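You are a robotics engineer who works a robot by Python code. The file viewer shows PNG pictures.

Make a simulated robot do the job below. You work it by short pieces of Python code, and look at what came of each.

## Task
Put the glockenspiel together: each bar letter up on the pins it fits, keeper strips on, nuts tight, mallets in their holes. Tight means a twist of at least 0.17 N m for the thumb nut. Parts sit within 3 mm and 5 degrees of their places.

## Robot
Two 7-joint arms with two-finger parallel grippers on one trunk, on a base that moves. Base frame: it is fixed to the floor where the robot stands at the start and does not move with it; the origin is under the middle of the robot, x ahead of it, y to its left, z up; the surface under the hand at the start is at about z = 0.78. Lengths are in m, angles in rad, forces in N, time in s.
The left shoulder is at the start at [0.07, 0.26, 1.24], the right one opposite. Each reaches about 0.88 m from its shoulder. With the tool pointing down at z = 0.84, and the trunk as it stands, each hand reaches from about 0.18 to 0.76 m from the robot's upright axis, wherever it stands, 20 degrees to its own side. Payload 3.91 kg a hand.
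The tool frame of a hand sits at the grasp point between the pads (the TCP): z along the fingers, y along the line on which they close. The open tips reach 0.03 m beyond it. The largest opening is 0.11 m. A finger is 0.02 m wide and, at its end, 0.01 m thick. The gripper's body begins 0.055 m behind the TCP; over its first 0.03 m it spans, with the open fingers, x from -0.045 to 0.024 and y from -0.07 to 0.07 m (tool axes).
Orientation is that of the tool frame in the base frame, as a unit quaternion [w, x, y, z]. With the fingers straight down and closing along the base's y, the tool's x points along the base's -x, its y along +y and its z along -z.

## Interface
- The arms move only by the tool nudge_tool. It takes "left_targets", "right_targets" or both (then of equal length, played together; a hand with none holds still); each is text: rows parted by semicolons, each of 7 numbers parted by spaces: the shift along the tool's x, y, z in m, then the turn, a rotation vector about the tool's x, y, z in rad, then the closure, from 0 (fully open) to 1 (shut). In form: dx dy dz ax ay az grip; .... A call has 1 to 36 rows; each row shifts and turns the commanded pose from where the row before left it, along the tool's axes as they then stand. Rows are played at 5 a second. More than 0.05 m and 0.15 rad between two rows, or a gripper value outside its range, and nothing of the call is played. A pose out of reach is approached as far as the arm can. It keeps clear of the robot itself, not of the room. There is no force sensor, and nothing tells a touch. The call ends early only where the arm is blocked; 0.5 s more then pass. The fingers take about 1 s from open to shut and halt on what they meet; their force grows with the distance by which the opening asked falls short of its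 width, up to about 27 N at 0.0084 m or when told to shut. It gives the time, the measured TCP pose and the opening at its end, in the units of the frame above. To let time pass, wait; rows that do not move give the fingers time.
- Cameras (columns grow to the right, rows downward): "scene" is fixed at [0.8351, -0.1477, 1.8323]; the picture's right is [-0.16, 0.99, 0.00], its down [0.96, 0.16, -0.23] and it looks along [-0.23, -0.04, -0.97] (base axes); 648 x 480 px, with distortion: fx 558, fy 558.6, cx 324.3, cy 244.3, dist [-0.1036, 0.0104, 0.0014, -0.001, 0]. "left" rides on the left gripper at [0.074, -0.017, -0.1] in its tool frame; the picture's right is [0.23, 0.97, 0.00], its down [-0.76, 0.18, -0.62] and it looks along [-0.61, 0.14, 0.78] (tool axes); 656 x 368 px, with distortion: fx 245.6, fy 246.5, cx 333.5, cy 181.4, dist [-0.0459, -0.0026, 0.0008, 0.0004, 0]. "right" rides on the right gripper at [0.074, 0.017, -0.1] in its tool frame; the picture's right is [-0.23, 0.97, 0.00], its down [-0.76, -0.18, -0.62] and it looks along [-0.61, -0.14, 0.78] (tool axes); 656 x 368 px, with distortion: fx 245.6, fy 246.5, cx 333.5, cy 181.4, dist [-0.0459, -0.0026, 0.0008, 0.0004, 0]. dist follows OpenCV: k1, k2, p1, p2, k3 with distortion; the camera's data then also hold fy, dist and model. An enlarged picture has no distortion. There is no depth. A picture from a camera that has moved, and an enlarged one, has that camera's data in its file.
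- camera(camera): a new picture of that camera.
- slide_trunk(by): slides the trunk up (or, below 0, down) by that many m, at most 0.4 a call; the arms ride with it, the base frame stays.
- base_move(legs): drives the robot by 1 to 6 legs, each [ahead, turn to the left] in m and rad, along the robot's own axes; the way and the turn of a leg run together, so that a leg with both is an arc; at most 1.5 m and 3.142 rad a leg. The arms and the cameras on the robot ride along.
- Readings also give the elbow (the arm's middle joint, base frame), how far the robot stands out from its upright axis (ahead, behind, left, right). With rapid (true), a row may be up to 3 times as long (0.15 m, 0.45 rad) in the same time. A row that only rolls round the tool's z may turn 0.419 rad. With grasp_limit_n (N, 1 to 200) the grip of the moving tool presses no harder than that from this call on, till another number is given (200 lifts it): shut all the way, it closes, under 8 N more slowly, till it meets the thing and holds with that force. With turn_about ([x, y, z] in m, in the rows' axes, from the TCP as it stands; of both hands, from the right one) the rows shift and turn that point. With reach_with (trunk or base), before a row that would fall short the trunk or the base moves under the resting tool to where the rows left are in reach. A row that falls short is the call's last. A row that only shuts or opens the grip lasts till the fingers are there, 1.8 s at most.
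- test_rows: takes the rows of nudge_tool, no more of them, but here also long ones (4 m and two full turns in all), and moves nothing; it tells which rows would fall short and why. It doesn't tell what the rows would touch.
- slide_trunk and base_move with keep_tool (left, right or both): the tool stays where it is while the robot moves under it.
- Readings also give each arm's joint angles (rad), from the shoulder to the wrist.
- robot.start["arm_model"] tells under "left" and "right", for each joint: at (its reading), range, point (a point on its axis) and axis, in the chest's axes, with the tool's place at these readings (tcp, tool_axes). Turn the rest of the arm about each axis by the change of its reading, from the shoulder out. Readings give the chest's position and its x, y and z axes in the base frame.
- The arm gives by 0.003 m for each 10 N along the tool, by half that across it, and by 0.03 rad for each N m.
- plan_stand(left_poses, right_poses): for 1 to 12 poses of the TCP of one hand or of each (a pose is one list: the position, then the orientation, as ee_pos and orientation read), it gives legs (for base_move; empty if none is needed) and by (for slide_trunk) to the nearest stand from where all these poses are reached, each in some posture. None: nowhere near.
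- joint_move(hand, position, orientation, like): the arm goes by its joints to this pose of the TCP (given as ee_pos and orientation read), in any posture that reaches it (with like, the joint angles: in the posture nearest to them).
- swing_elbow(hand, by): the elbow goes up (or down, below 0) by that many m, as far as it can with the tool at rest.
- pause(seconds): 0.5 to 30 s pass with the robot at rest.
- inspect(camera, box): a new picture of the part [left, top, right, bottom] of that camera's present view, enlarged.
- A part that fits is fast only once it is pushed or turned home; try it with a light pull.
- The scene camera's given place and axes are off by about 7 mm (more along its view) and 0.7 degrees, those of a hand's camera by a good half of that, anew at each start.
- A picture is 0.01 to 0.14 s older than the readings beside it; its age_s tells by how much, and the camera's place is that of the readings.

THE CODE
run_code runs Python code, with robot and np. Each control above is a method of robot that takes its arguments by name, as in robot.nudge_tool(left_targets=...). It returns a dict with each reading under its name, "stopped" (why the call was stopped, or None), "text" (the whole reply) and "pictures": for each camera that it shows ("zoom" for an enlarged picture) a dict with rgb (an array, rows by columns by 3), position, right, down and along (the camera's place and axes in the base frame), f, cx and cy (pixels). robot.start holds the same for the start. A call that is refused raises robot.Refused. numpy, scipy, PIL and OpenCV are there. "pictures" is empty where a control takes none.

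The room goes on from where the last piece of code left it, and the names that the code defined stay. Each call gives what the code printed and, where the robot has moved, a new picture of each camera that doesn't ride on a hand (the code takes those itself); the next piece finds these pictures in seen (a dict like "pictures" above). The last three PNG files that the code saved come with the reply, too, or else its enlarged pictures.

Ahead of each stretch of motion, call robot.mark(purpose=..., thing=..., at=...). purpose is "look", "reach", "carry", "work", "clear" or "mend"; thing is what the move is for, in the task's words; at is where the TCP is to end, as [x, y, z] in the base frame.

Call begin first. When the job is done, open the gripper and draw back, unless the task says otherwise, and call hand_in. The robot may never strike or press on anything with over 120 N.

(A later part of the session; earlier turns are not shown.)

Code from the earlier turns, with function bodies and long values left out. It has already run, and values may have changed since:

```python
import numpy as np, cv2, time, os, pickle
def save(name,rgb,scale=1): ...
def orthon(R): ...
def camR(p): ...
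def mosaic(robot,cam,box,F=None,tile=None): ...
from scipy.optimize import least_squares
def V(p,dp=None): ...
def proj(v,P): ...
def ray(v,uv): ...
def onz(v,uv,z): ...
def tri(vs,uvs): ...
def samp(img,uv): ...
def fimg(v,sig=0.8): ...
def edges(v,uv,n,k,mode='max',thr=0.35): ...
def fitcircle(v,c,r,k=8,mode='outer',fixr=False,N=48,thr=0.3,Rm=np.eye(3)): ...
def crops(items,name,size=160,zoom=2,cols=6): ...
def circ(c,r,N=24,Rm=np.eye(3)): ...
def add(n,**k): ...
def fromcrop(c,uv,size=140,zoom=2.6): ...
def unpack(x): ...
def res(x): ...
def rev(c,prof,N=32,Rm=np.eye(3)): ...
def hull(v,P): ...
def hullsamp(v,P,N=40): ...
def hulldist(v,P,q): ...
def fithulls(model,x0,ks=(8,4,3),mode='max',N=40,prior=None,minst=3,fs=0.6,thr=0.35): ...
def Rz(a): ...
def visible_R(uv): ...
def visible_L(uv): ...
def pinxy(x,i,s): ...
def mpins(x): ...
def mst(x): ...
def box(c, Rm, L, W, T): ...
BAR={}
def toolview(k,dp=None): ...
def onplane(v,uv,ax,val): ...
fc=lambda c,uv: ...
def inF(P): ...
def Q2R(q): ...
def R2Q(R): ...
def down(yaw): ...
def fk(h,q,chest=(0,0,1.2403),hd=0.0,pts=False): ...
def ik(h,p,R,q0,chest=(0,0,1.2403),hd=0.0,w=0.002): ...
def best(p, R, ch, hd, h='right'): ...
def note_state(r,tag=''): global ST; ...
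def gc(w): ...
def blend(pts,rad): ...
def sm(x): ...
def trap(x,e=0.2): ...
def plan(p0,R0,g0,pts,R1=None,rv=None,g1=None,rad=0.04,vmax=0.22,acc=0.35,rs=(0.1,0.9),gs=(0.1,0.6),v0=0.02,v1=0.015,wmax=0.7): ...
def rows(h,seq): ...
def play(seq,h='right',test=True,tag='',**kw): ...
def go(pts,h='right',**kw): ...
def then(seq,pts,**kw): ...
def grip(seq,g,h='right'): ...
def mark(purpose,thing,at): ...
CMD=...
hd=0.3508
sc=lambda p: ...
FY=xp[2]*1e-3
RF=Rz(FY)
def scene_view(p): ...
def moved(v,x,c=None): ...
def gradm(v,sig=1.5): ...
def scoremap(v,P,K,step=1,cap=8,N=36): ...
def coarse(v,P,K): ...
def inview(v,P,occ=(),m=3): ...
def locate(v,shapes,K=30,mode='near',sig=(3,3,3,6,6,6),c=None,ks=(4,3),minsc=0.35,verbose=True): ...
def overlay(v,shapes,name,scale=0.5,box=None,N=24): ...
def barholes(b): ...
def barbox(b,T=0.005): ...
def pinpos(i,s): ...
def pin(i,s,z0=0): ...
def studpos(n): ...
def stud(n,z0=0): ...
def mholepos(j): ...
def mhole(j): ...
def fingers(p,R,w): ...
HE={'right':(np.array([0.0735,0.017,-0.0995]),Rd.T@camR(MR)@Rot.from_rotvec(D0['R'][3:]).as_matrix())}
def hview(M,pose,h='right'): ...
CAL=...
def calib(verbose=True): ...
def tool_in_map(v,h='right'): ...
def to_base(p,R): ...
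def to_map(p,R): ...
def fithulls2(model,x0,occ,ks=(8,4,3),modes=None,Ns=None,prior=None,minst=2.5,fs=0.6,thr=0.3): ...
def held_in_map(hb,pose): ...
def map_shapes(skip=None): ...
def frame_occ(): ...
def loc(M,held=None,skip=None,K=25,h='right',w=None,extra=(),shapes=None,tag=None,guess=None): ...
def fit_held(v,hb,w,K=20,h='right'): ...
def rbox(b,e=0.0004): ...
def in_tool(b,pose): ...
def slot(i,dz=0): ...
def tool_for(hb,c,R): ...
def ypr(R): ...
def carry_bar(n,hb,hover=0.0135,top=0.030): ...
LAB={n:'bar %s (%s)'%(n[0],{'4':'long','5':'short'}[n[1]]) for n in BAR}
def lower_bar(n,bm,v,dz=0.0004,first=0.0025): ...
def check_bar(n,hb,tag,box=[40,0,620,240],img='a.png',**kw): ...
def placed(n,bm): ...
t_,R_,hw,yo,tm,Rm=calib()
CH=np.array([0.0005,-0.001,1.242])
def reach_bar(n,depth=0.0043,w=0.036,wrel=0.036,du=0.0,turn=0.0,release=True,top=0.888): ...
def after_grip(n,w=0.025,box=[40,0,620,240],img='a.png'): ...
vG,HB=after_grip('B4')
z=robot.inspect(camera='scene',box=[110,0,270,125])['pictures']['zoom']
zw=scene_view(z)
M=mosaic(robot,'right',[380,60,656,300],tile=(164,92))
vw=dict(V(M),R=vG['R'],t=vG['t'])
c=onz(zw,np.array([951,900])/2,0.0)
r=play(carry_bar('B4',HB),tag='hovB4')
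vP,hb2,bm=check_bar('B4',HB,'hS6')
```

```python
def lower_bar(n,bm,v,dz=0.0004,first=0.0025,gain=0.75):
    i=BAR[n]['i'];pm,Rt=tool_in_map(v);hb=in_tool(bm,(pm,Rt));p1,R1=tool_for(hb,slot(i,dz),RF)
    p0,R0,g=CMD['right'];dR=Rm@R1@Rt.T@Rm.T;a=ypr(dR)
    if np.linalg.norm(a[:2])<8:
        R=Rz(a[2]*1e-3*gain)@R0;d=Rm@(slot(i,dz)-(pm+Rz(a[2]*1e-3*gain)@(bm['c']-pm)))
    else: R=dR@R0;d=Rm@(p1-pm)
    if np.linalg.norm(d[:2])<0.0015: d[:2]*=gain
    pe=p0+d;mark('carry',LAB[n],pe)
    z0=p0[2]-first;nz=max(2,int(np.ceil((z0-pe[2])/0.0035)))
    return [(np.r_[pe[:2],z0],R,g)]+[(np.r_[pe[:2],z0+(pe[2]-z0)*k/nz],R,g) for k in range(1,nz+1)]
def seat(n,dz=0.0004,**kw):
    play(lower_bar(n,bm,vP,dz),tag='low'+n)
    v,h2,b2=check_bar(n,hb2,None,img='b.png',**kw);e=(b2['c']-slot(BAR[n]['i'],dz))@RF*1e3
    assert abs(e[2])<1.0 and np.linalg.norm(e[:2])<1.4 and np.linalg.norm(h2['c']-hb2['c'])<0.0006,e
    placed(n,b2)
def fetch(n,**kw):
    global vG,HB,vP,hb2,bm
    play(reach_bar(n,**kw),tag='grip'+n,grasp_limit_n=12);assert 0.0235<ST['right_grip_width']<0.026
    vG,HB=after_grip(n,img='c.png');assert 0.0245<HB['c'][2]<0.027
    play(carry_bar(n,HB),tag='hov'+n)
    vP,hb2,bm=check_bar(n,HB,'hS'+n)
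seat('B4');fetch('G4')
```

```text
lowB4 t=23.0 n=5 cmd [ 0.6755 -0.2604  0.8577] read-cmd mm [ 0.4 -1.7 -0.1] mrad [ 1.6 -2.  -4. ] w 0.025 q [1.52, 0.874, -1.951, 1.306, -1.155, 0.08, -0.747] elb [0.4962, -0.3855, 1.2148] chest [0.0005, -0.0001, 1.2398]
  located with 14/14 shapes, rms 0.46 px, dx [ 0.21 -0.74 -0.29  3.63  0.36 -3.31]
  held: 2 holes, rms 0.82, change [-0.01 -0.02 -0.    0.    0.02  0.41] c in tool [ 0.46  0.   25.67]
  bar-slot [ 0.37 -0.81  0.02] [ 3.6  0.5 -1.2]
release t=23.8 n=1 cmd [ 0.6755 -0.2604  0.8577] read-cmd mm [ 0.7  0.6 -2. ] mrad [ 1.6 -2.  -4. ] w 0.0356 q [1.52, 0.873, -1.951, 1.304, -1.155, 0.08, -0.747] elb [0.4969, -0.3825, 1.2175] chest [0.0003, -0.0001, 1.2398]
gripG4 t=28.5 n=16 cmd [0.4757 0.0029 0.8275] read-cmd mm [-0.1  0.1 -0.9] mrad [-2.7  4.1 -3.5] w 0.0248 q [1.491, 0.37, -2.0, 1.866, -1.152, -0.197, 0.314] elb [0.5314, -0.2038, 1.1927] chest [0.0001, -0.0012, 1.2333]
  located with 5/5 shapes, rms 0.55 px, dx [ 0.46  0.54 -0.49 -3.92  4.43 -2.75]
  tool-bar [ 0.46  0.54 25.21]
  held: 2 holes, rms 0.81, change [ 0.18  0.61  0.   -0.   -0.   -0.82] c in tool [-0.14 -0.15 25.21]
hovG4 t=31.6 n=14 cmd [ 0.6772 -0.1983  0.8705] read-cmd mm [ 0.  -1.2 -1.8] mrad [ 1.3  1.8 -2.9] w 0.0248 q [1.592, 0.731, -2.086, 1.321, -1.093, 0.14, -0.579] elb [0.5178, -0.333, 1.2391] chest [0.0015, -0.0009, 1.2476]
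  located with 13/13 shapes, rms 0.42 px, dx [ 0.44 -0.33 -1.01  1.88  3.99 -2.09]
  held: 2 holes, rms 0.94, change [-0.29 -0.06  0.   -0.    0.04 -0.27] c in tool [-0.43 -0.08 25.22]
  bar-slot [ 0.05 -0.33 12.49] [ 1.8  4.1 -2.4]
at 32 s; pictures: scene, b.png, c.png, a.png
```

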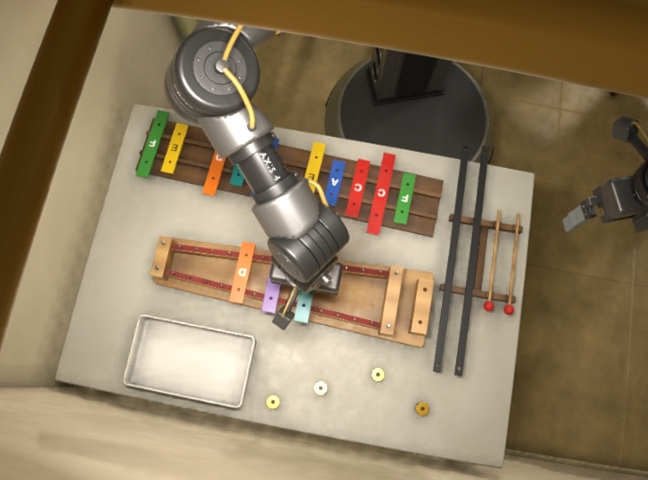

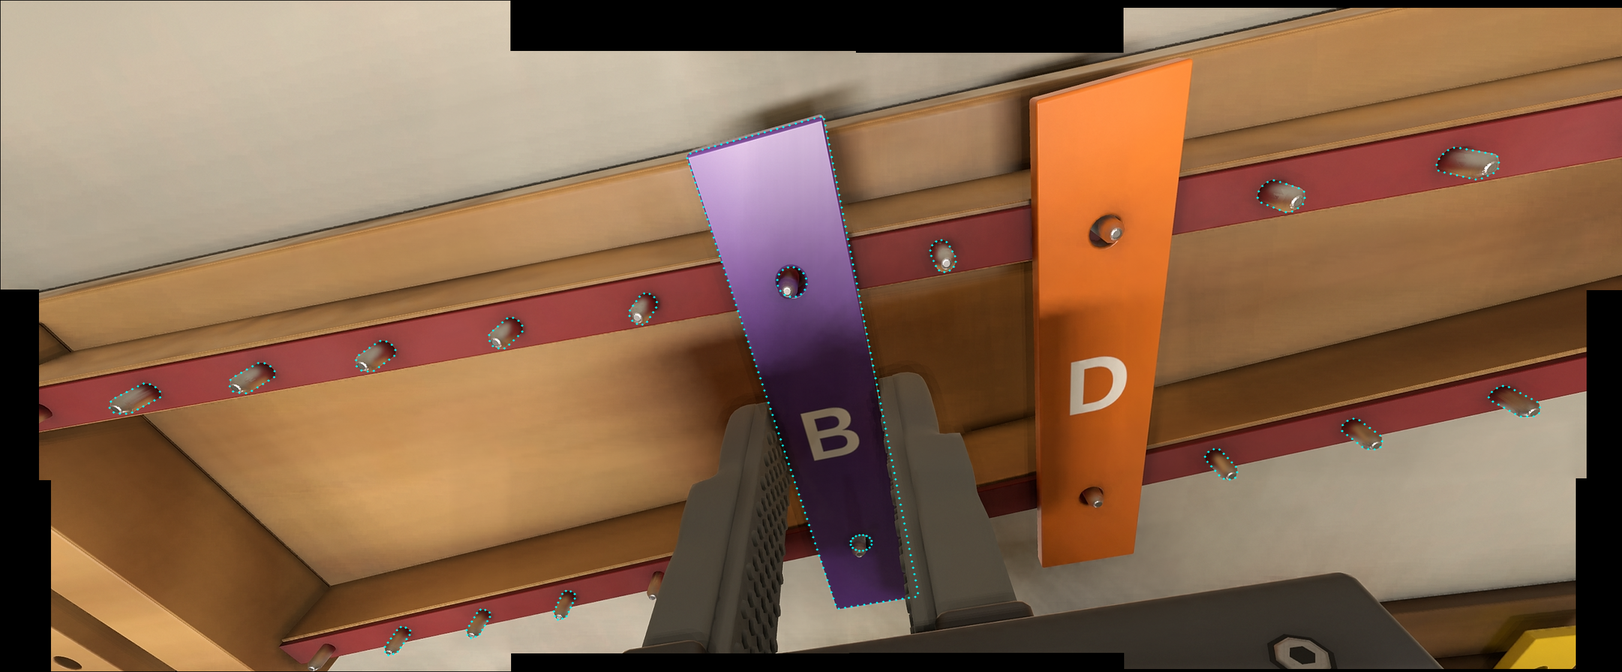

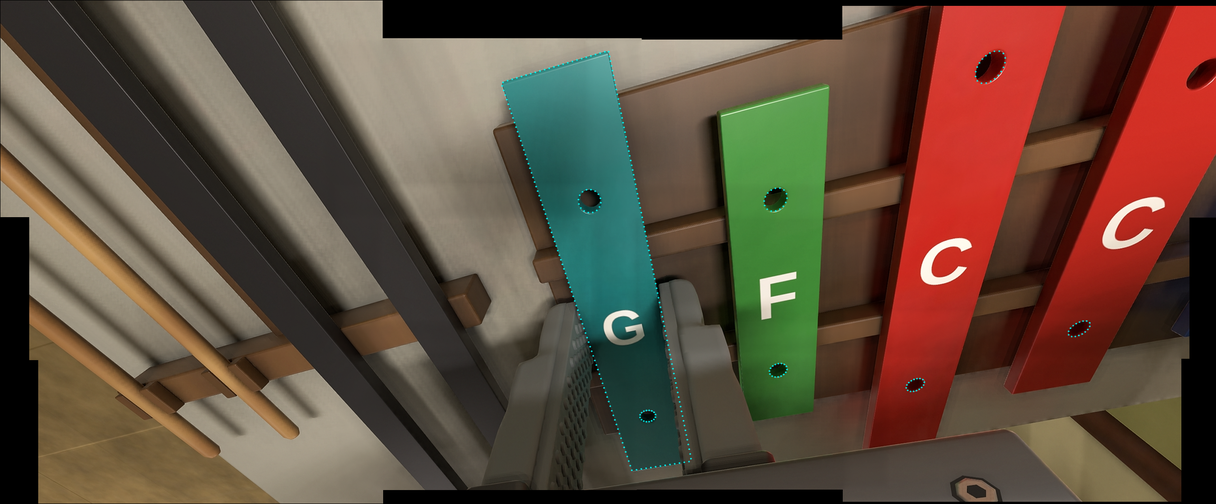

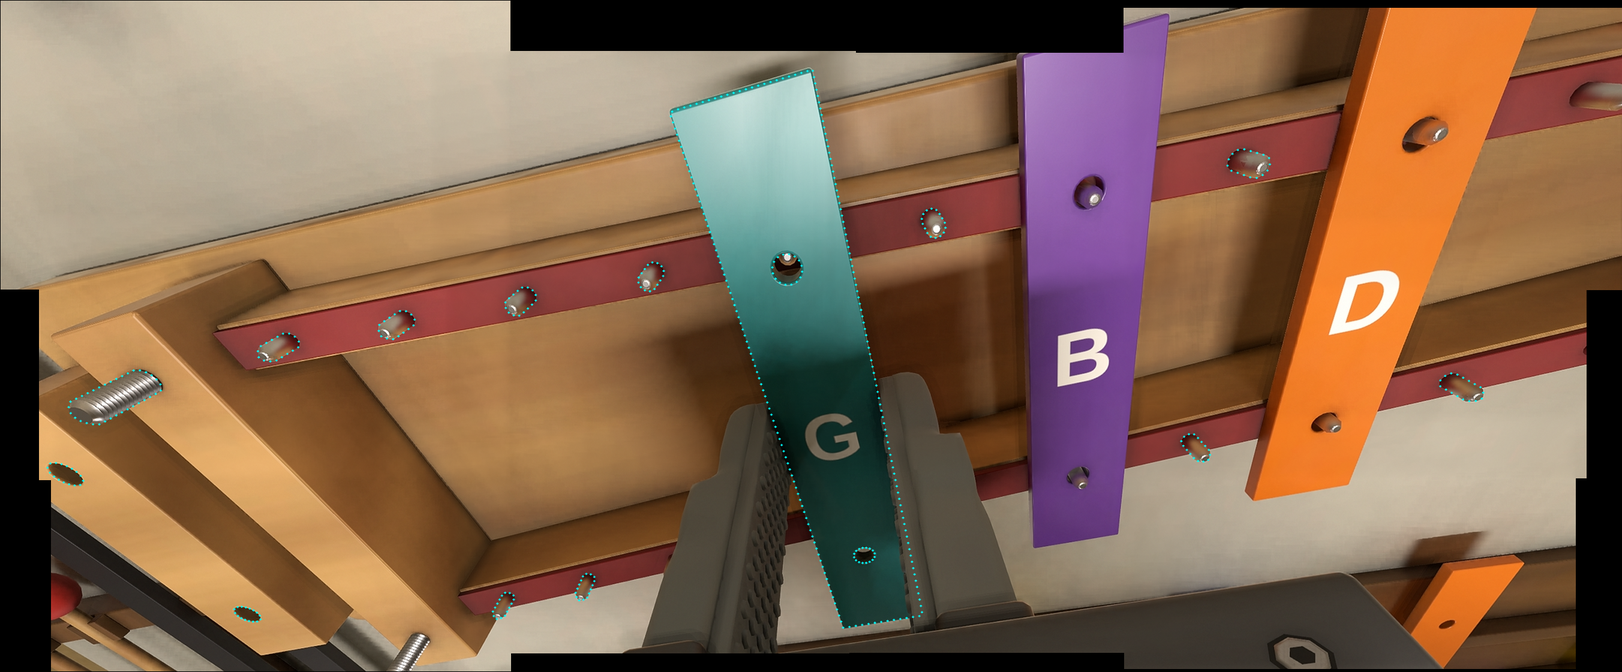

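```python
seat('G4');fetch('E4')
```

```text
lowG4 t=32.9 n=4 cmd [ 0.6772 -0.1981  0.8584] read-cmd mm [ 0.3 -1.4 -0.7] mrad [ 1.3  1.8 -4.7] w 0.0248 q [1.567, 0.724, -2.086, 1.302, -1.075, 0.134, -0.585] elb [0.5183, -0.3347, 1.2327] chest [0.0015, -0.0009, 1.2476]
  located with 11/11 shapes, rms 0.42 px, dx [ 0.72 -0.45 -0.35  1.86  3.45 -4.5 ]
  held: 2 holes, rms 0.97, change [-0.02 -0.02  0.    0.    0.05  0.31] c in tool [-0.45 -0.06 25.21]
  bar-slot [ 0.29 -0.22  1.06] [ 1.8  3.6 -2.7]
release t=33.6 n=1 cmd [ 0.6772 -0.1981  0.8584] read-cmd mm [ 0.3 -1.3 -1. ] mrad [3.4 1.7 3.3] w 0.036 q [1.567, 0.723, -2.087, 1.3, -1.073, 0.136, -0.593] elb [0.5168, -0.3338, 1.2325] chest [0.0013, -0.0008, 1.2476]
gripE4 t=37.7 n=14 cmd [ 0.4611 -0.2316  0.8273] read-cmd mm [-0.  -0.2 -0.3] mrad [3.2 1.9 2.5] w 0.0249 q [1.482, 1.037, -2.103, 2.162, -1.065, -0.363, -0.119] elb [0.4624, -0.4393, 1.2072] chest [0.0011, 0.001, 1.2397]
  located with 11/11 shapes, rms 0.54 px, dx [-0.25 -0.14  0.09  4.45  2.78  2.11]
  tool-bar [-0.25 -0.14 25.79]
  held: 2 holes, rms 0.60, change [-0.03  0.02 -0.   -0.    0.03 -0.21] c in tool [ 0.29 -0.07 25.79]
hovE4 t=40.9 n=13 cmd [ 0.6779 -0.1365  0.8711] read-cmd mm [ 0.2 -0.3 -0.6] mrad [ 2.9  3.  -1.2] w 0.0248 q [1.607, 0.62, -2.059, 1.309, -1.121, 0.154, -0.487] elb [0.5279, -0.295, 1.232] chest [-0.0007, 0.0002, 1.2357]
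  located with 10/10 shapes, rms 0.44 px, dx [ 0.1  -0.29 -0.04  2.37  1.66  0.68]
  held: 2 holes, rms 0.59, change [ 0.   -0.01 -0.   -0.    0.01  0.84] c in tool [ 0.3  -0.05 25.79]
  bar-slot [ 0.06 -0.24 13.46] [2.3 1.7 1.5]
at 41 s; pictures: scene, b.png, c.png, a.png
```

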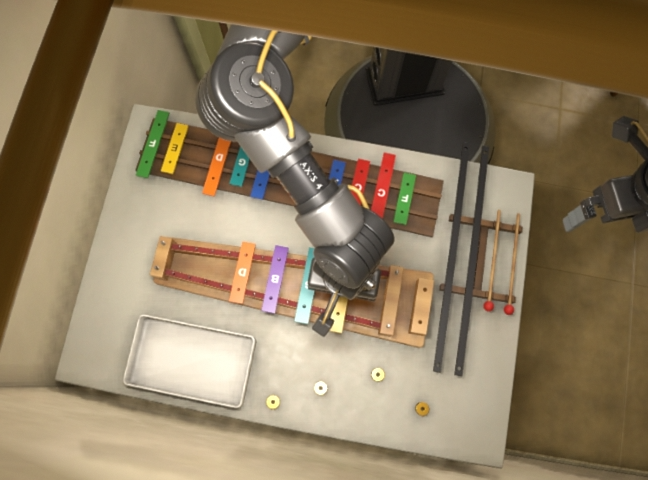

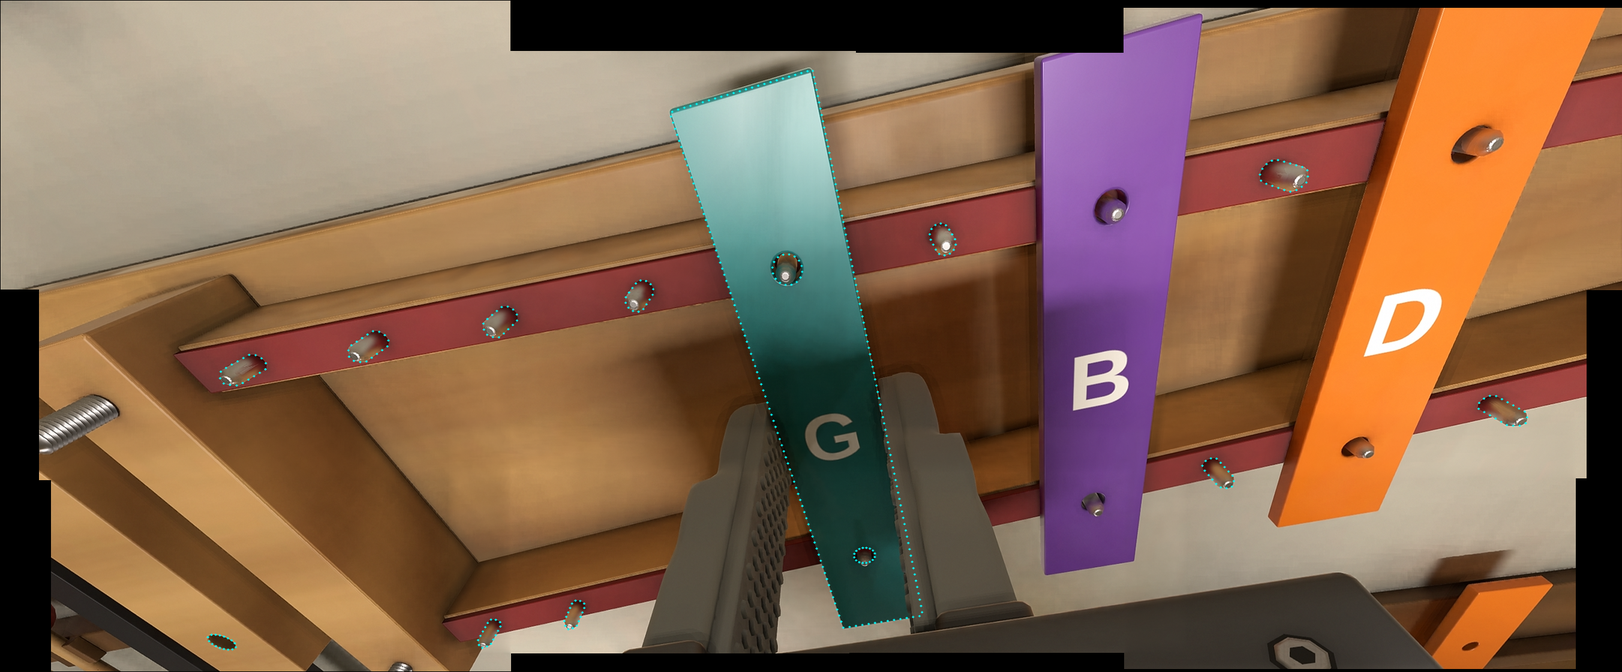

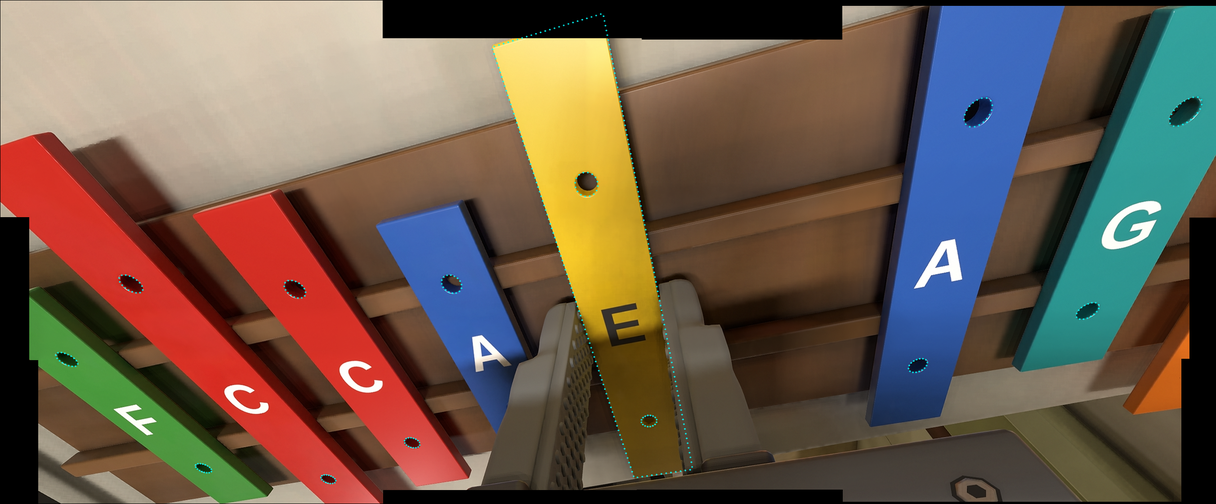

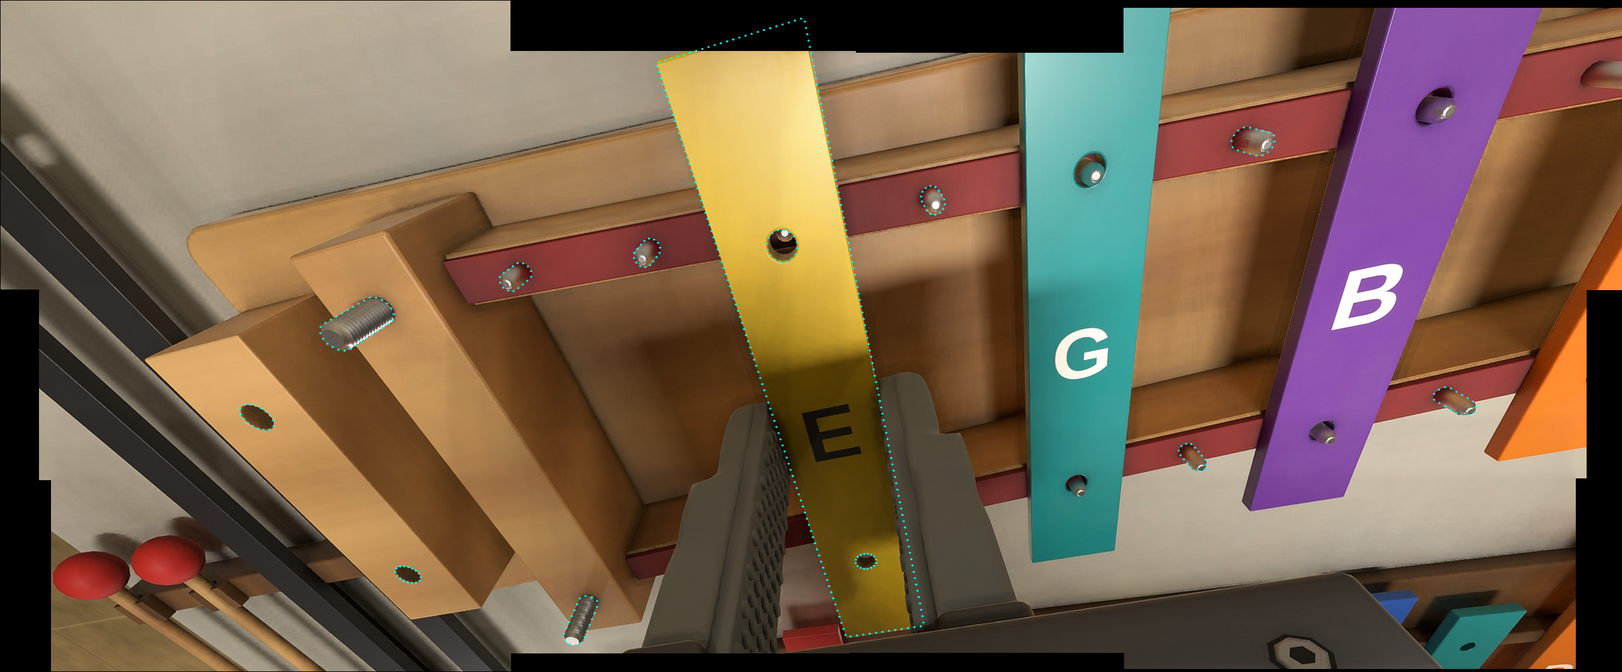

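```python
seat('E4')
t_,R_,hw,yo,tm,Rm=calib();HE['right']=(t_,R_)
play(reach_bar('C4',depth=0.009,du=-0.0757),tag='gripC4',grasp_limit_n=200)
vG,HB=after_grip('C4',img='c.png')
```

```text
lowE4 t=42.1 n=5 cmd [ 0.6779 -0.1363  0.8581] read-cmd mm [ 0.3 -0.6 -1.3] mrad [ 2.9  3.  -0.1] w 0.0248 q [1.581, 0.613, -2.061, 1.288, -1.101, 0.145, -0.496] elb [0.5276, -0.2906, 1.2234] chest [-0.0005, 0.0003, 1.2357]
  located with 9/9 shapes, rms 0.50 px, dx [ 0.12 -0.41 -0.27  1.8   2.87  1.25]
  held: 2 holes, rms 0.59, change [-0.02 -0.   -0.    0.    0.04 -0.6 ] c in tool [ 0.28 -0.05 25.79]
  bar-slot [-0.01 -0.2   0.17] [1.7 3.  0.4]
finger px [-0.1  0.9  0.1 -0.4 -0.3 -0.4  0.2  1.5 -0.2 -0.7 -0.5 -1.6  0.3  0.4]
start [-0.24  0.25 -0.55] [ 0.7 -0.6 -0.2]
turned [-0.01  0.64  0.34] [-0.3  0.7  0.2]
hD5 [0.01 0.25 0.36] [-1.6 -1.9 -1.4]
gD5 [-0.19 -0.39  0.37] [-2.7  1.3  3.3]
hS4 [ 0.42 -0.62  0.05] [ 1.8 -3.9  1.4]
gB4 [-0.31 -0.34  0.07] [0.8 0.4 0.7]
hS6 [-0.22  0.21  0.31] [ 2.4 -1.6 -1.6]
gG4 [ 0.35  0.54 -0.47] [-4.8  2.8 -2.2]
hSG4 [ 0.4  -0.21 -0.8 ] [ 1.   2.4 -1.6]
gE4 [-0.24 -0.15  0.15] [3.5 1.2 2.6]
hSE4 [ 0.03 -0.17  0.16] [1.5 0.  1.2]
[ 72.62  16.01 -95.14  -5.72  -1.76  -1.14   9.63   0.69   2.55  -0.64  -2.47   0.62  -0.76   2.46]
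release t=42.9 n=1 cmd [ 0.6779 -0.1363  0.8581] read-cmd mm [ 0.6 -0.7 -1.6] mrad [ 2.9  3.  -0.1] w 0.0359 q [1.581, 0.611, -2.061, 1.286, -1.101, 0.147, -0.497] elb [0.5267, -0.2913, 1.2224] chest [-0.0006, 0.0003, 1.2357]
gripC4 t=46.6 n=15 cmd [ 0.3943 -0.0863  0.8227] read-cmd mm [ 1.  -1.7 -1.3] mrad [-4.6  2.9 -2.1] w 0.0248 q [1.421, 0.531, -2.042, 2.264, -1.218, -0.442, 0.529] elb [0.5259, -0.2622, 1.1682] chest [-0.0, 0.0003, 1.2343]
  located with 3/3 shapes, rms 0.39 px, dx [ -0.6   -0.45  -2.27  -3.3  -42.85  -2.1 ]
  tool-bar [-76.14   4.42  18.73]
  held: 1 holes, rms 0.52, change [ 0.31 -0.04 -0.   -0.   -0.    9.62] c in tool [75.7  -0.62 22.  ]
at 47 s; pictures: scene, b.png, c.png
```

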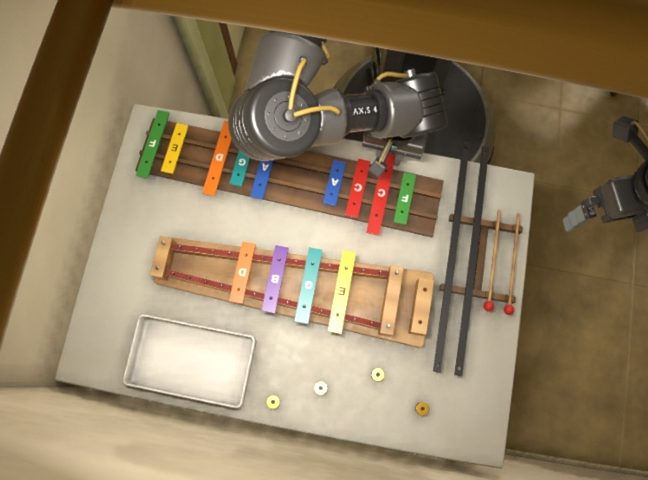

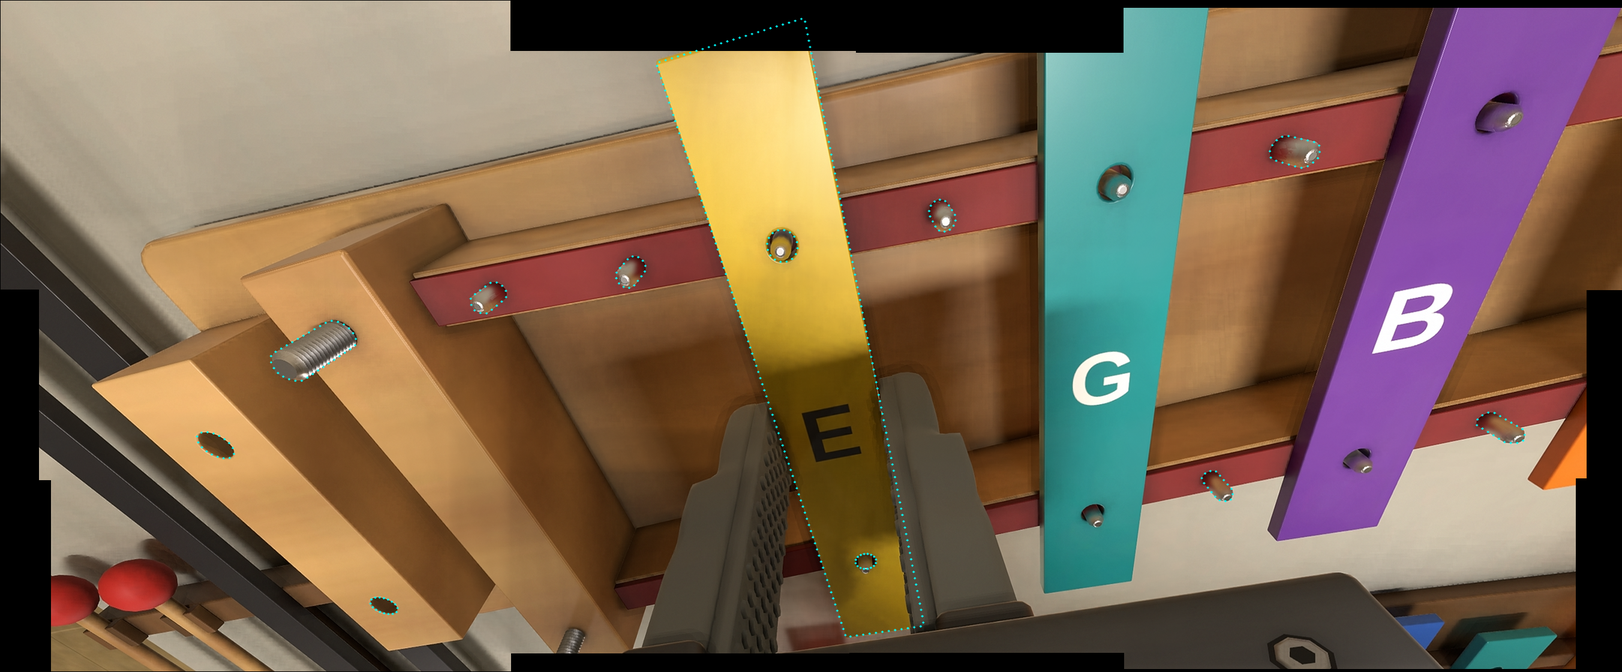

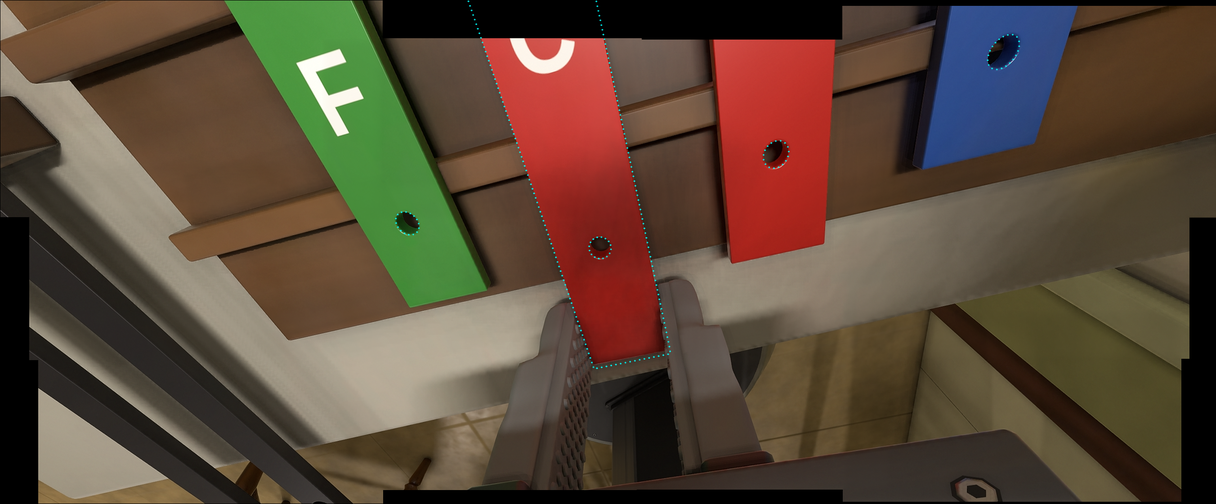

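```python
lib9='''
def rob(r,fs): return np.sign(r)*fs*np.sqrt(np.log1p((r/fs)**2))
def fithulls2(model,x0,occ={},ks=(8,4,3),modes=None,Ns=None,prior=None,minst=2.5,fs=0.7,thr=0.3):
    x=np.array(x0,float)
    for k in ks:
        Q=[]
        for j,(v,P) in enumerate(model(x)):
            uv,n=hullsamp(v,P,Ns[j] if Ns else 32);off,st=edges(v,uv,n,k,modes[j] if modes else 'near',thr);ok=st>minst
            for O in occ.get(id(v['rgb']),[]): ok&=hulldist(v,O,uv)>k
            Q.append((uv+off[:,None]*n)[ok])
        def g(x): return np.concatenate([hulldist(v,P,q) for (v,P),q in zip(model(x),Q) if len(q)])
        for it in range(4):
            w=1/np.sqrt(1+(g(x)/(fs*(3,1.5,1,1)[it]))**2)
            x=least_squares(lambda x:np.r_[g(x)*w,prior(x) if prior else []],x,max_nfev=6).x
    return x,float(np.median(abs(g(x)))*1.48),Q
def locate(v,shapes,K=30,mode='near',sig=(3,3,3,6,6,6),c=None,ks=(4,3),minsc=0.3,verbose=True):
    fimg(v);gradm(v);c=np.mean([P.mean(0) for P in shapes],0) if c is None else c;sig=np.array(sig,float)
    cen=np.array([P.mean(0) for P in shapes]);x=np.zeros(6)
    for KK in((K,8) if K>8 else (K,)):
        w=moved(v,x,c);m=[coarse(w,P,KK) for P in shapes];ok=np.array([a[1]>minsc for a in m]);q=proj(w,cen)+np.array([a[0] for a in m])
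        for fs in(20,10,5,3,1.5,1.5):
            wt=ok/np.sqrt(1+(np.linalg.norm(proj(moved(v,x,c),cen)-q,axis=1)/fs)**2)
            x=least_squares(lambda x:np.r_[((proj(moved(v,x,c),cen)-q)*wt[:,None]).ravel(),x/sig],x).x
    good=ok&(np.linalg.norm(proj(moved(v,x,c),cen)-q,axis=1)<3.5);sh=[P for P,g in zip(shapes,good) if g]
    def model(x):
        w=moved(v,x,c);return [(w,P) for P in sh]
    x,e,Q=fithulls2(model,x,ks=ks,modes=[mode]*len(sh),prior=lambda x:x/sig*1.6)
    if verbose: print('  located with %d/%d shapes, rms %.2f px, dx'%(len(sh),len(shapes),e),x.round(2))
    w=moved(v,x,c);w['used']=sh;return w
def read_pose(h='right'): return CMD[h][0],Q2R(ST[h+'_orientation'])
def loc(M,held=None,skip=None,K=25,h='right',w=None,extra=(),shapes=None,tag=None,guess=None,sig=(1.5,1.5,1.5,2,2,2)):
    pose=to_map(*read_pose(h)) if guess is None else guess;v=hview(M,pose,h);w=ST[h+'_grip_width'] if w is None else w
    occ=fingers(*pose,w)+list(extra)
    if held is not None: occ.append(barbox(held_in_map(held,pose)))
    sh=[P for P in (map_shapes(skip) if shapes is None else shapes) if inview(v,P,occ,m=8) and np.linalg.norm(P.mean(0)-v['t'])<0.45]
    v=locate(v,sh,K=K,c=pose[0],sig=sig)
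    if tag: CAL.append((tag,v,tuple(a.copy() for a in CMD[h][:2])))
    return v
'''
open('lib9.py','w').write(lib9); exec(lib9)
src=open('lib8.py').read();i0=src.index('def fit_held');i1=src.index('def rbox');exec(src[i0:i1].replace('{id(v):occ}',"{id(v['rgb']):occ}").replace('x/sig*1.0','x/sig*1.6'))
CAL.pop();vG,HB=after_grip('C4',img='c.png')
print(ypr(HB['R']@np.diag([1,-1,-1.])))
```

```text
located with 3/3 shapes, rms 0.69 px, dx [ 0.3  -0.35 -0.17  0.15 -0.18  0.58]
  tool-bar [-75.25   4.52  20.83]
  held: 1 holes, rms 0.60, change [ 0.04 -0.22 -0.    0.   -0.    1.24] c in tool [75.47 -0.31 20.65]
[ 4.6  2.4 -2.8]
at 47 s; pictures: c.png
```

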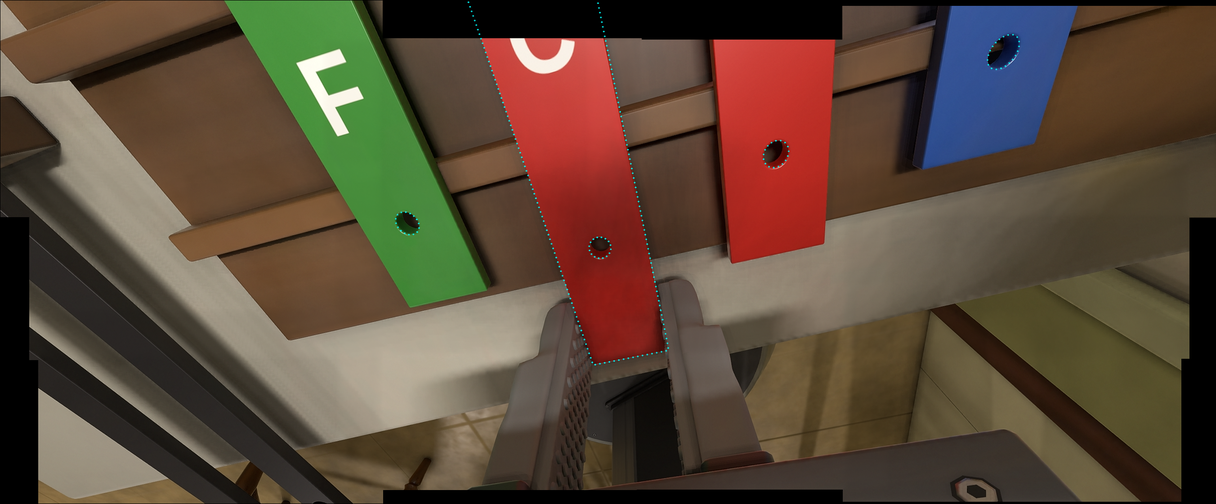

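```python
GC=mosaic(robot,'right',[230,0,400,200],tile=(109,61))
p0=CMD['right'][0];p1,R1=to_base(*tool_for(HB,slot(12,0.0135),RF));mark('carry',LAB['C4'],p1)
pl=np.array([p0[0]+0.012,p0[1],p0[2]+0.05])
play(go([p0+[0,0,0.03],pl],rad=0.02,vmax=0.1),tag='liftC4')
GC2=mosaic(robot,'right',[230,0,400,200],tile=(109,61))
a=GC['rgb'].astype(float);b=GC2['rgb'].astype(float);print(a.shape,b.shape)
save('a.png',np.hstack([a,b]),0.7)
```

```text
liftC4 t=48.0 n=5 cmd [ 0.4063 -0.0863  0.8727] read-cmd mm [ 1.  -0.9  0.3] mrad [-4.5  4.9 -4.1] w 0.0248 q [1.546, 0.557, -1.99, 2.342, -1.267, -0.305, 0.585] elb [0.5336, -0.2703, 1.2114] chest [-0.0, 0.0003, 1.2343]
(1249, 1081, 3) (1249, 1081, 3)
at 48 s; pictures: scene, a.png
```

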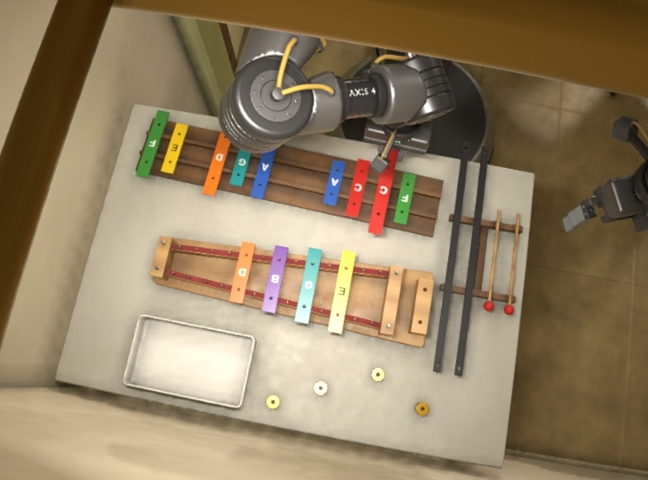

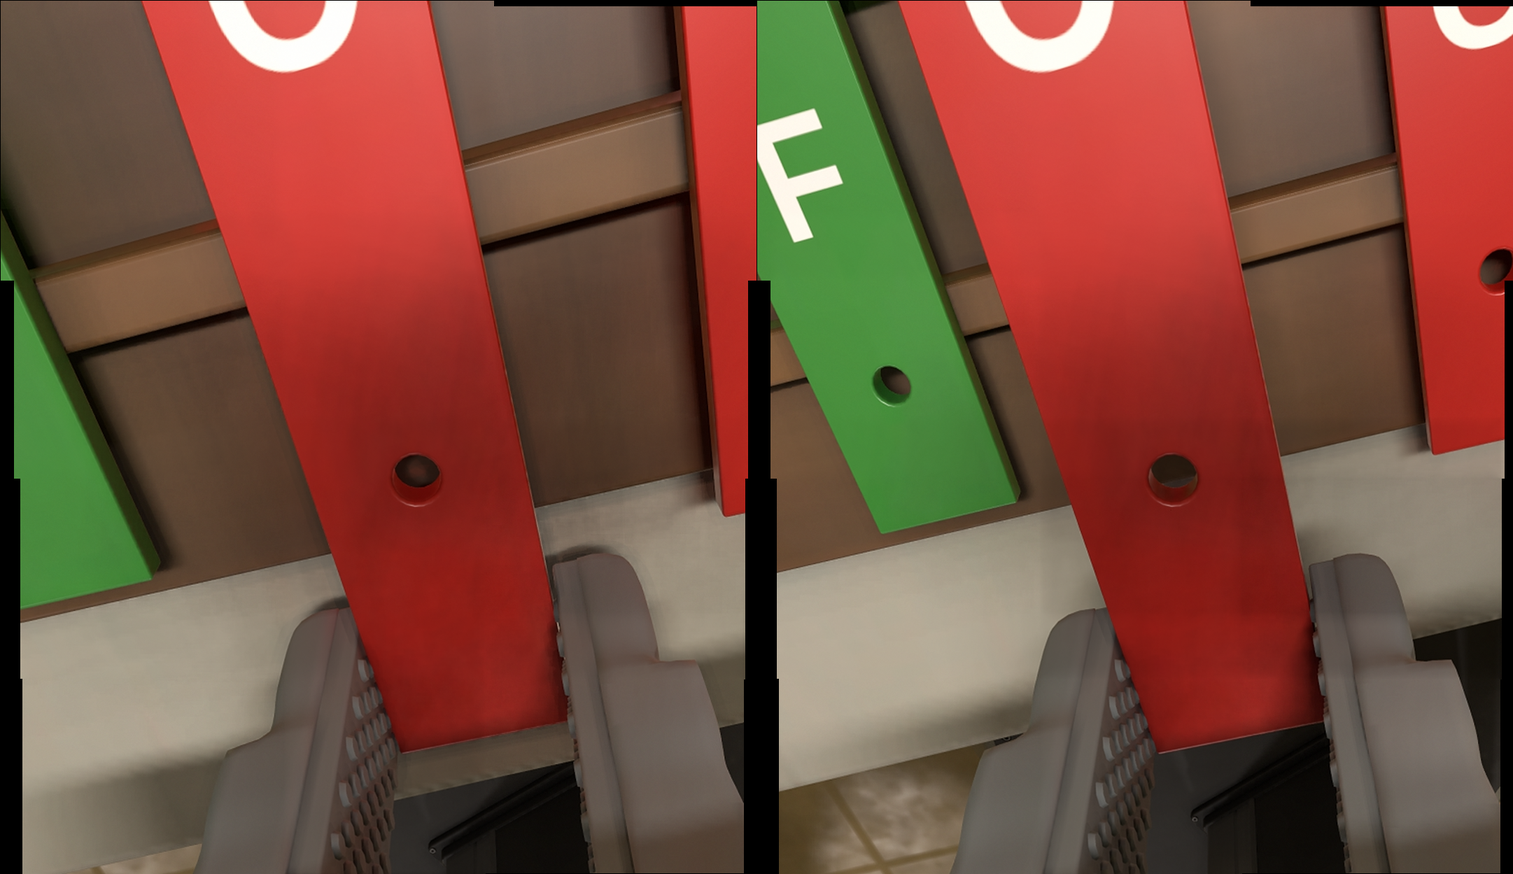

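```python
p0=CMD['right'][0];zt=p1[2]+0.014
mark('carry',LAB['C4'],p1)
play(go([[p0[0]+0.04,p0[1],zt],np.r_[p1[:2],zt],p1],R1=R1,rad=[(0.03,0.03),(0.04,0.011)],rs=(0.1,0.8),vmax=0.16),tag='hovC4')
vP,hb2,bm=check_bar('C4',HB,'hSC4',box=[0,0,656,240])
z=robot.inspect(camera='scene',box=[320,265,428,345])['pictures']['zoom'];vz=scene_view(z)
c,r_,e=fitcircle(vz,barholes(bm)[1].mean(0),0.0029,k=6);print('far hole by scene',(c-pinpos(12,1))@RF*1e3,r_,e,'model',(barholes(bm)[1].mean(0)-pinpos(12,1))@RF*1e3)
overlay(vz,barholes(bm)+[rbox(bm),stud('Lf'),pin(11,1)],'b.png',1.5)
```

```text
hovC4 t=50.3 n=9 cmd [ 0.6038 -0.0728  0.8664] read-cmd mm [ 0.5 -0.7 -0.2] mrad [ 3.9 -1.8 -2.7] w 0.0248 q [1.576, 0.567, -1.997, 1.585, -1.15, 0.0, -0.18] elb [0.532, -0.2741, 1.2283] chest [0.0009, 0.0003, 1.2394]
  located with 7/7 shapes, rms 0.55 px, dx [ 0.61 -0.19  0.4  -0.63  1.65  0.1 ]
  held: 1 holes, rms 1.03, change [-0.04 -0.11 -0.    0.   -0.   -2.52] c in tool [75.43 -0.21 20.65]
  bar-slot [ 0.58 -0.41 13.9 ] [ 3.3 -0.1 -5.1]
far hole by scene [ 0.5633 -0.5347 18.9034] 0.0030995696337878073 0.14246473312128796 model [ 0.5757 -0.6531 18.9034]
at 50 s; pictures: scene, a.png, b.png
```

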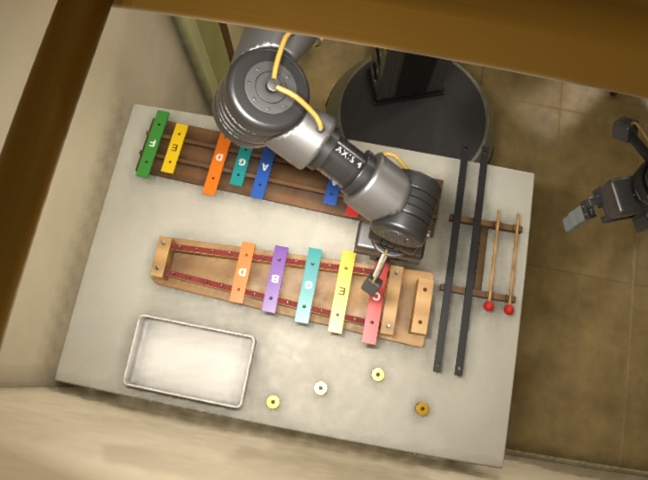

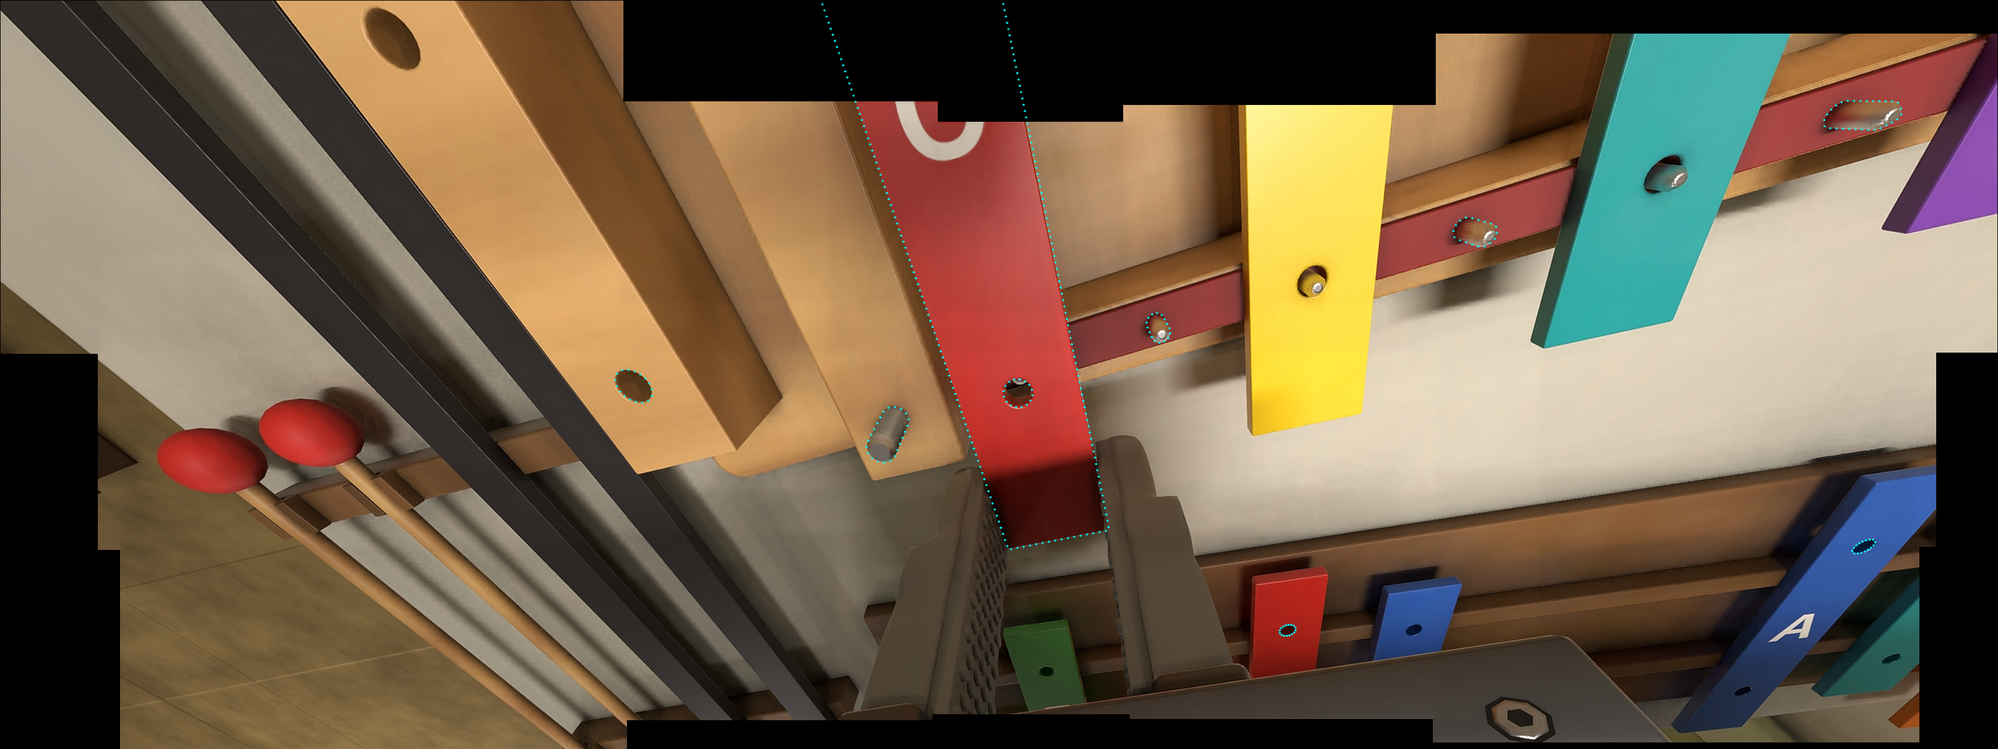

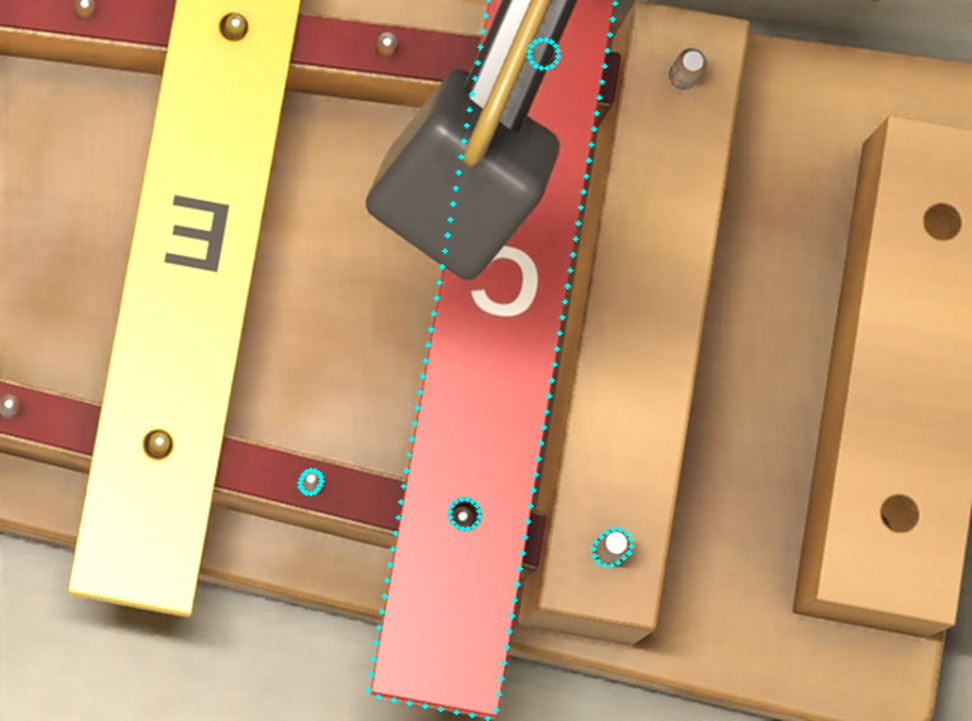

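```python
seat('C4',box=[0,0,656,240]);fetch('F5')
```

```text
lowC4 t=51.8 n=5 cmd [ 0.6034 -0.0727  0.8529] read-cmd mm [-0.7 -0.4 -0.8] mrad [1.9 2.3 1.5] w 0.0248 q [1.555, 0.553, -2.03, 1.56, -1.105, -0.005, -0.195] elb [0.5329, -0.2691, 1.2267] chest [0.0009, 0.0004, 1.2433]
  located with 5/5 shapes, rms 0.55 px, dx [ 0.09  0.   -0.08  0.84 -1.35  0.1 ]
  held: 1 holes, rms 1.06, change [-0.02 -0.14  0.    0.    0.   -0.16] c in tool [75.41 -0.07 20.65]
  bar-slot [-0.42  0.32 -0.16] [2.8 1.  2.7]
release t=52.6 n=1 cmd [ 0.6034 -0.0727  0.8529] read-cmd mm [-0.4 -0.4 -1.1] mrad [3.9 2.3 1.5] w 0.0365 q [1.555, 0.553, -2.03, 1.559, -1.105, -0.005, -0.197] elb [0.5329, -0.2691, 1.2267] chest [0.001, 0.0002, 1.2431]
gripF5 t=56.5 n=13 cmd [ 0.4728 -0.0441  0.8275] read-cmd mm [-0.8 -0.9 -1.6] mrad [-4.5  4.9  2. ] w 0.0249 q [1.468, 0.497, -2.0, 1.958, -1.155, -0.257, 0.269] elb [0.5318, -0.2491, 1.1884] chest [0.0008, -0.0004, 1.2369]
  located with 4/4 shapes, rms 0.65 px, dx [ 0.67  0.29 -1.    0.53 -0.67 -1.68]
  tool-bar [ 0.67  0.29 24.7 ]
  held: 2 holes, rms 0.94, change [-0.22  0.19 -0.   -0.   -0.01 -1.01] c in tool [-0.77  0.04 24.7 ]
hovF5 t=60.2 n=16 cmd [ 0.6744 -0.384   0.8701] read-cmd mm [ 0.  -1.1 -1. ] mrad [-0.5 -1.2  1.3] w 0.0249 q [1.635, 1.035, -2.145, 1.222, -1.091, 0.199, -0.977] elb [0.4629, -0.4414, 1.2299] chest [0.0009, -0.0006, 1.2366]
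  located with 10/11 shapes, rms 0.43 px, dx [ 0.22 -0.16 -0.06  0.61 -1.57  0.06]
  held: 2 holes, rms 0.79, change [-0.11 -0.03 -0.   -0.   -0.01  0.14] c in tool [-0.88  0.07 24.7 ]
  bar-slot [ 0.19 -0.19 13.43] [ 0.2 -2.8  1.5]
at 60 s; pictures: scene, b.png, c.png, a.png
```

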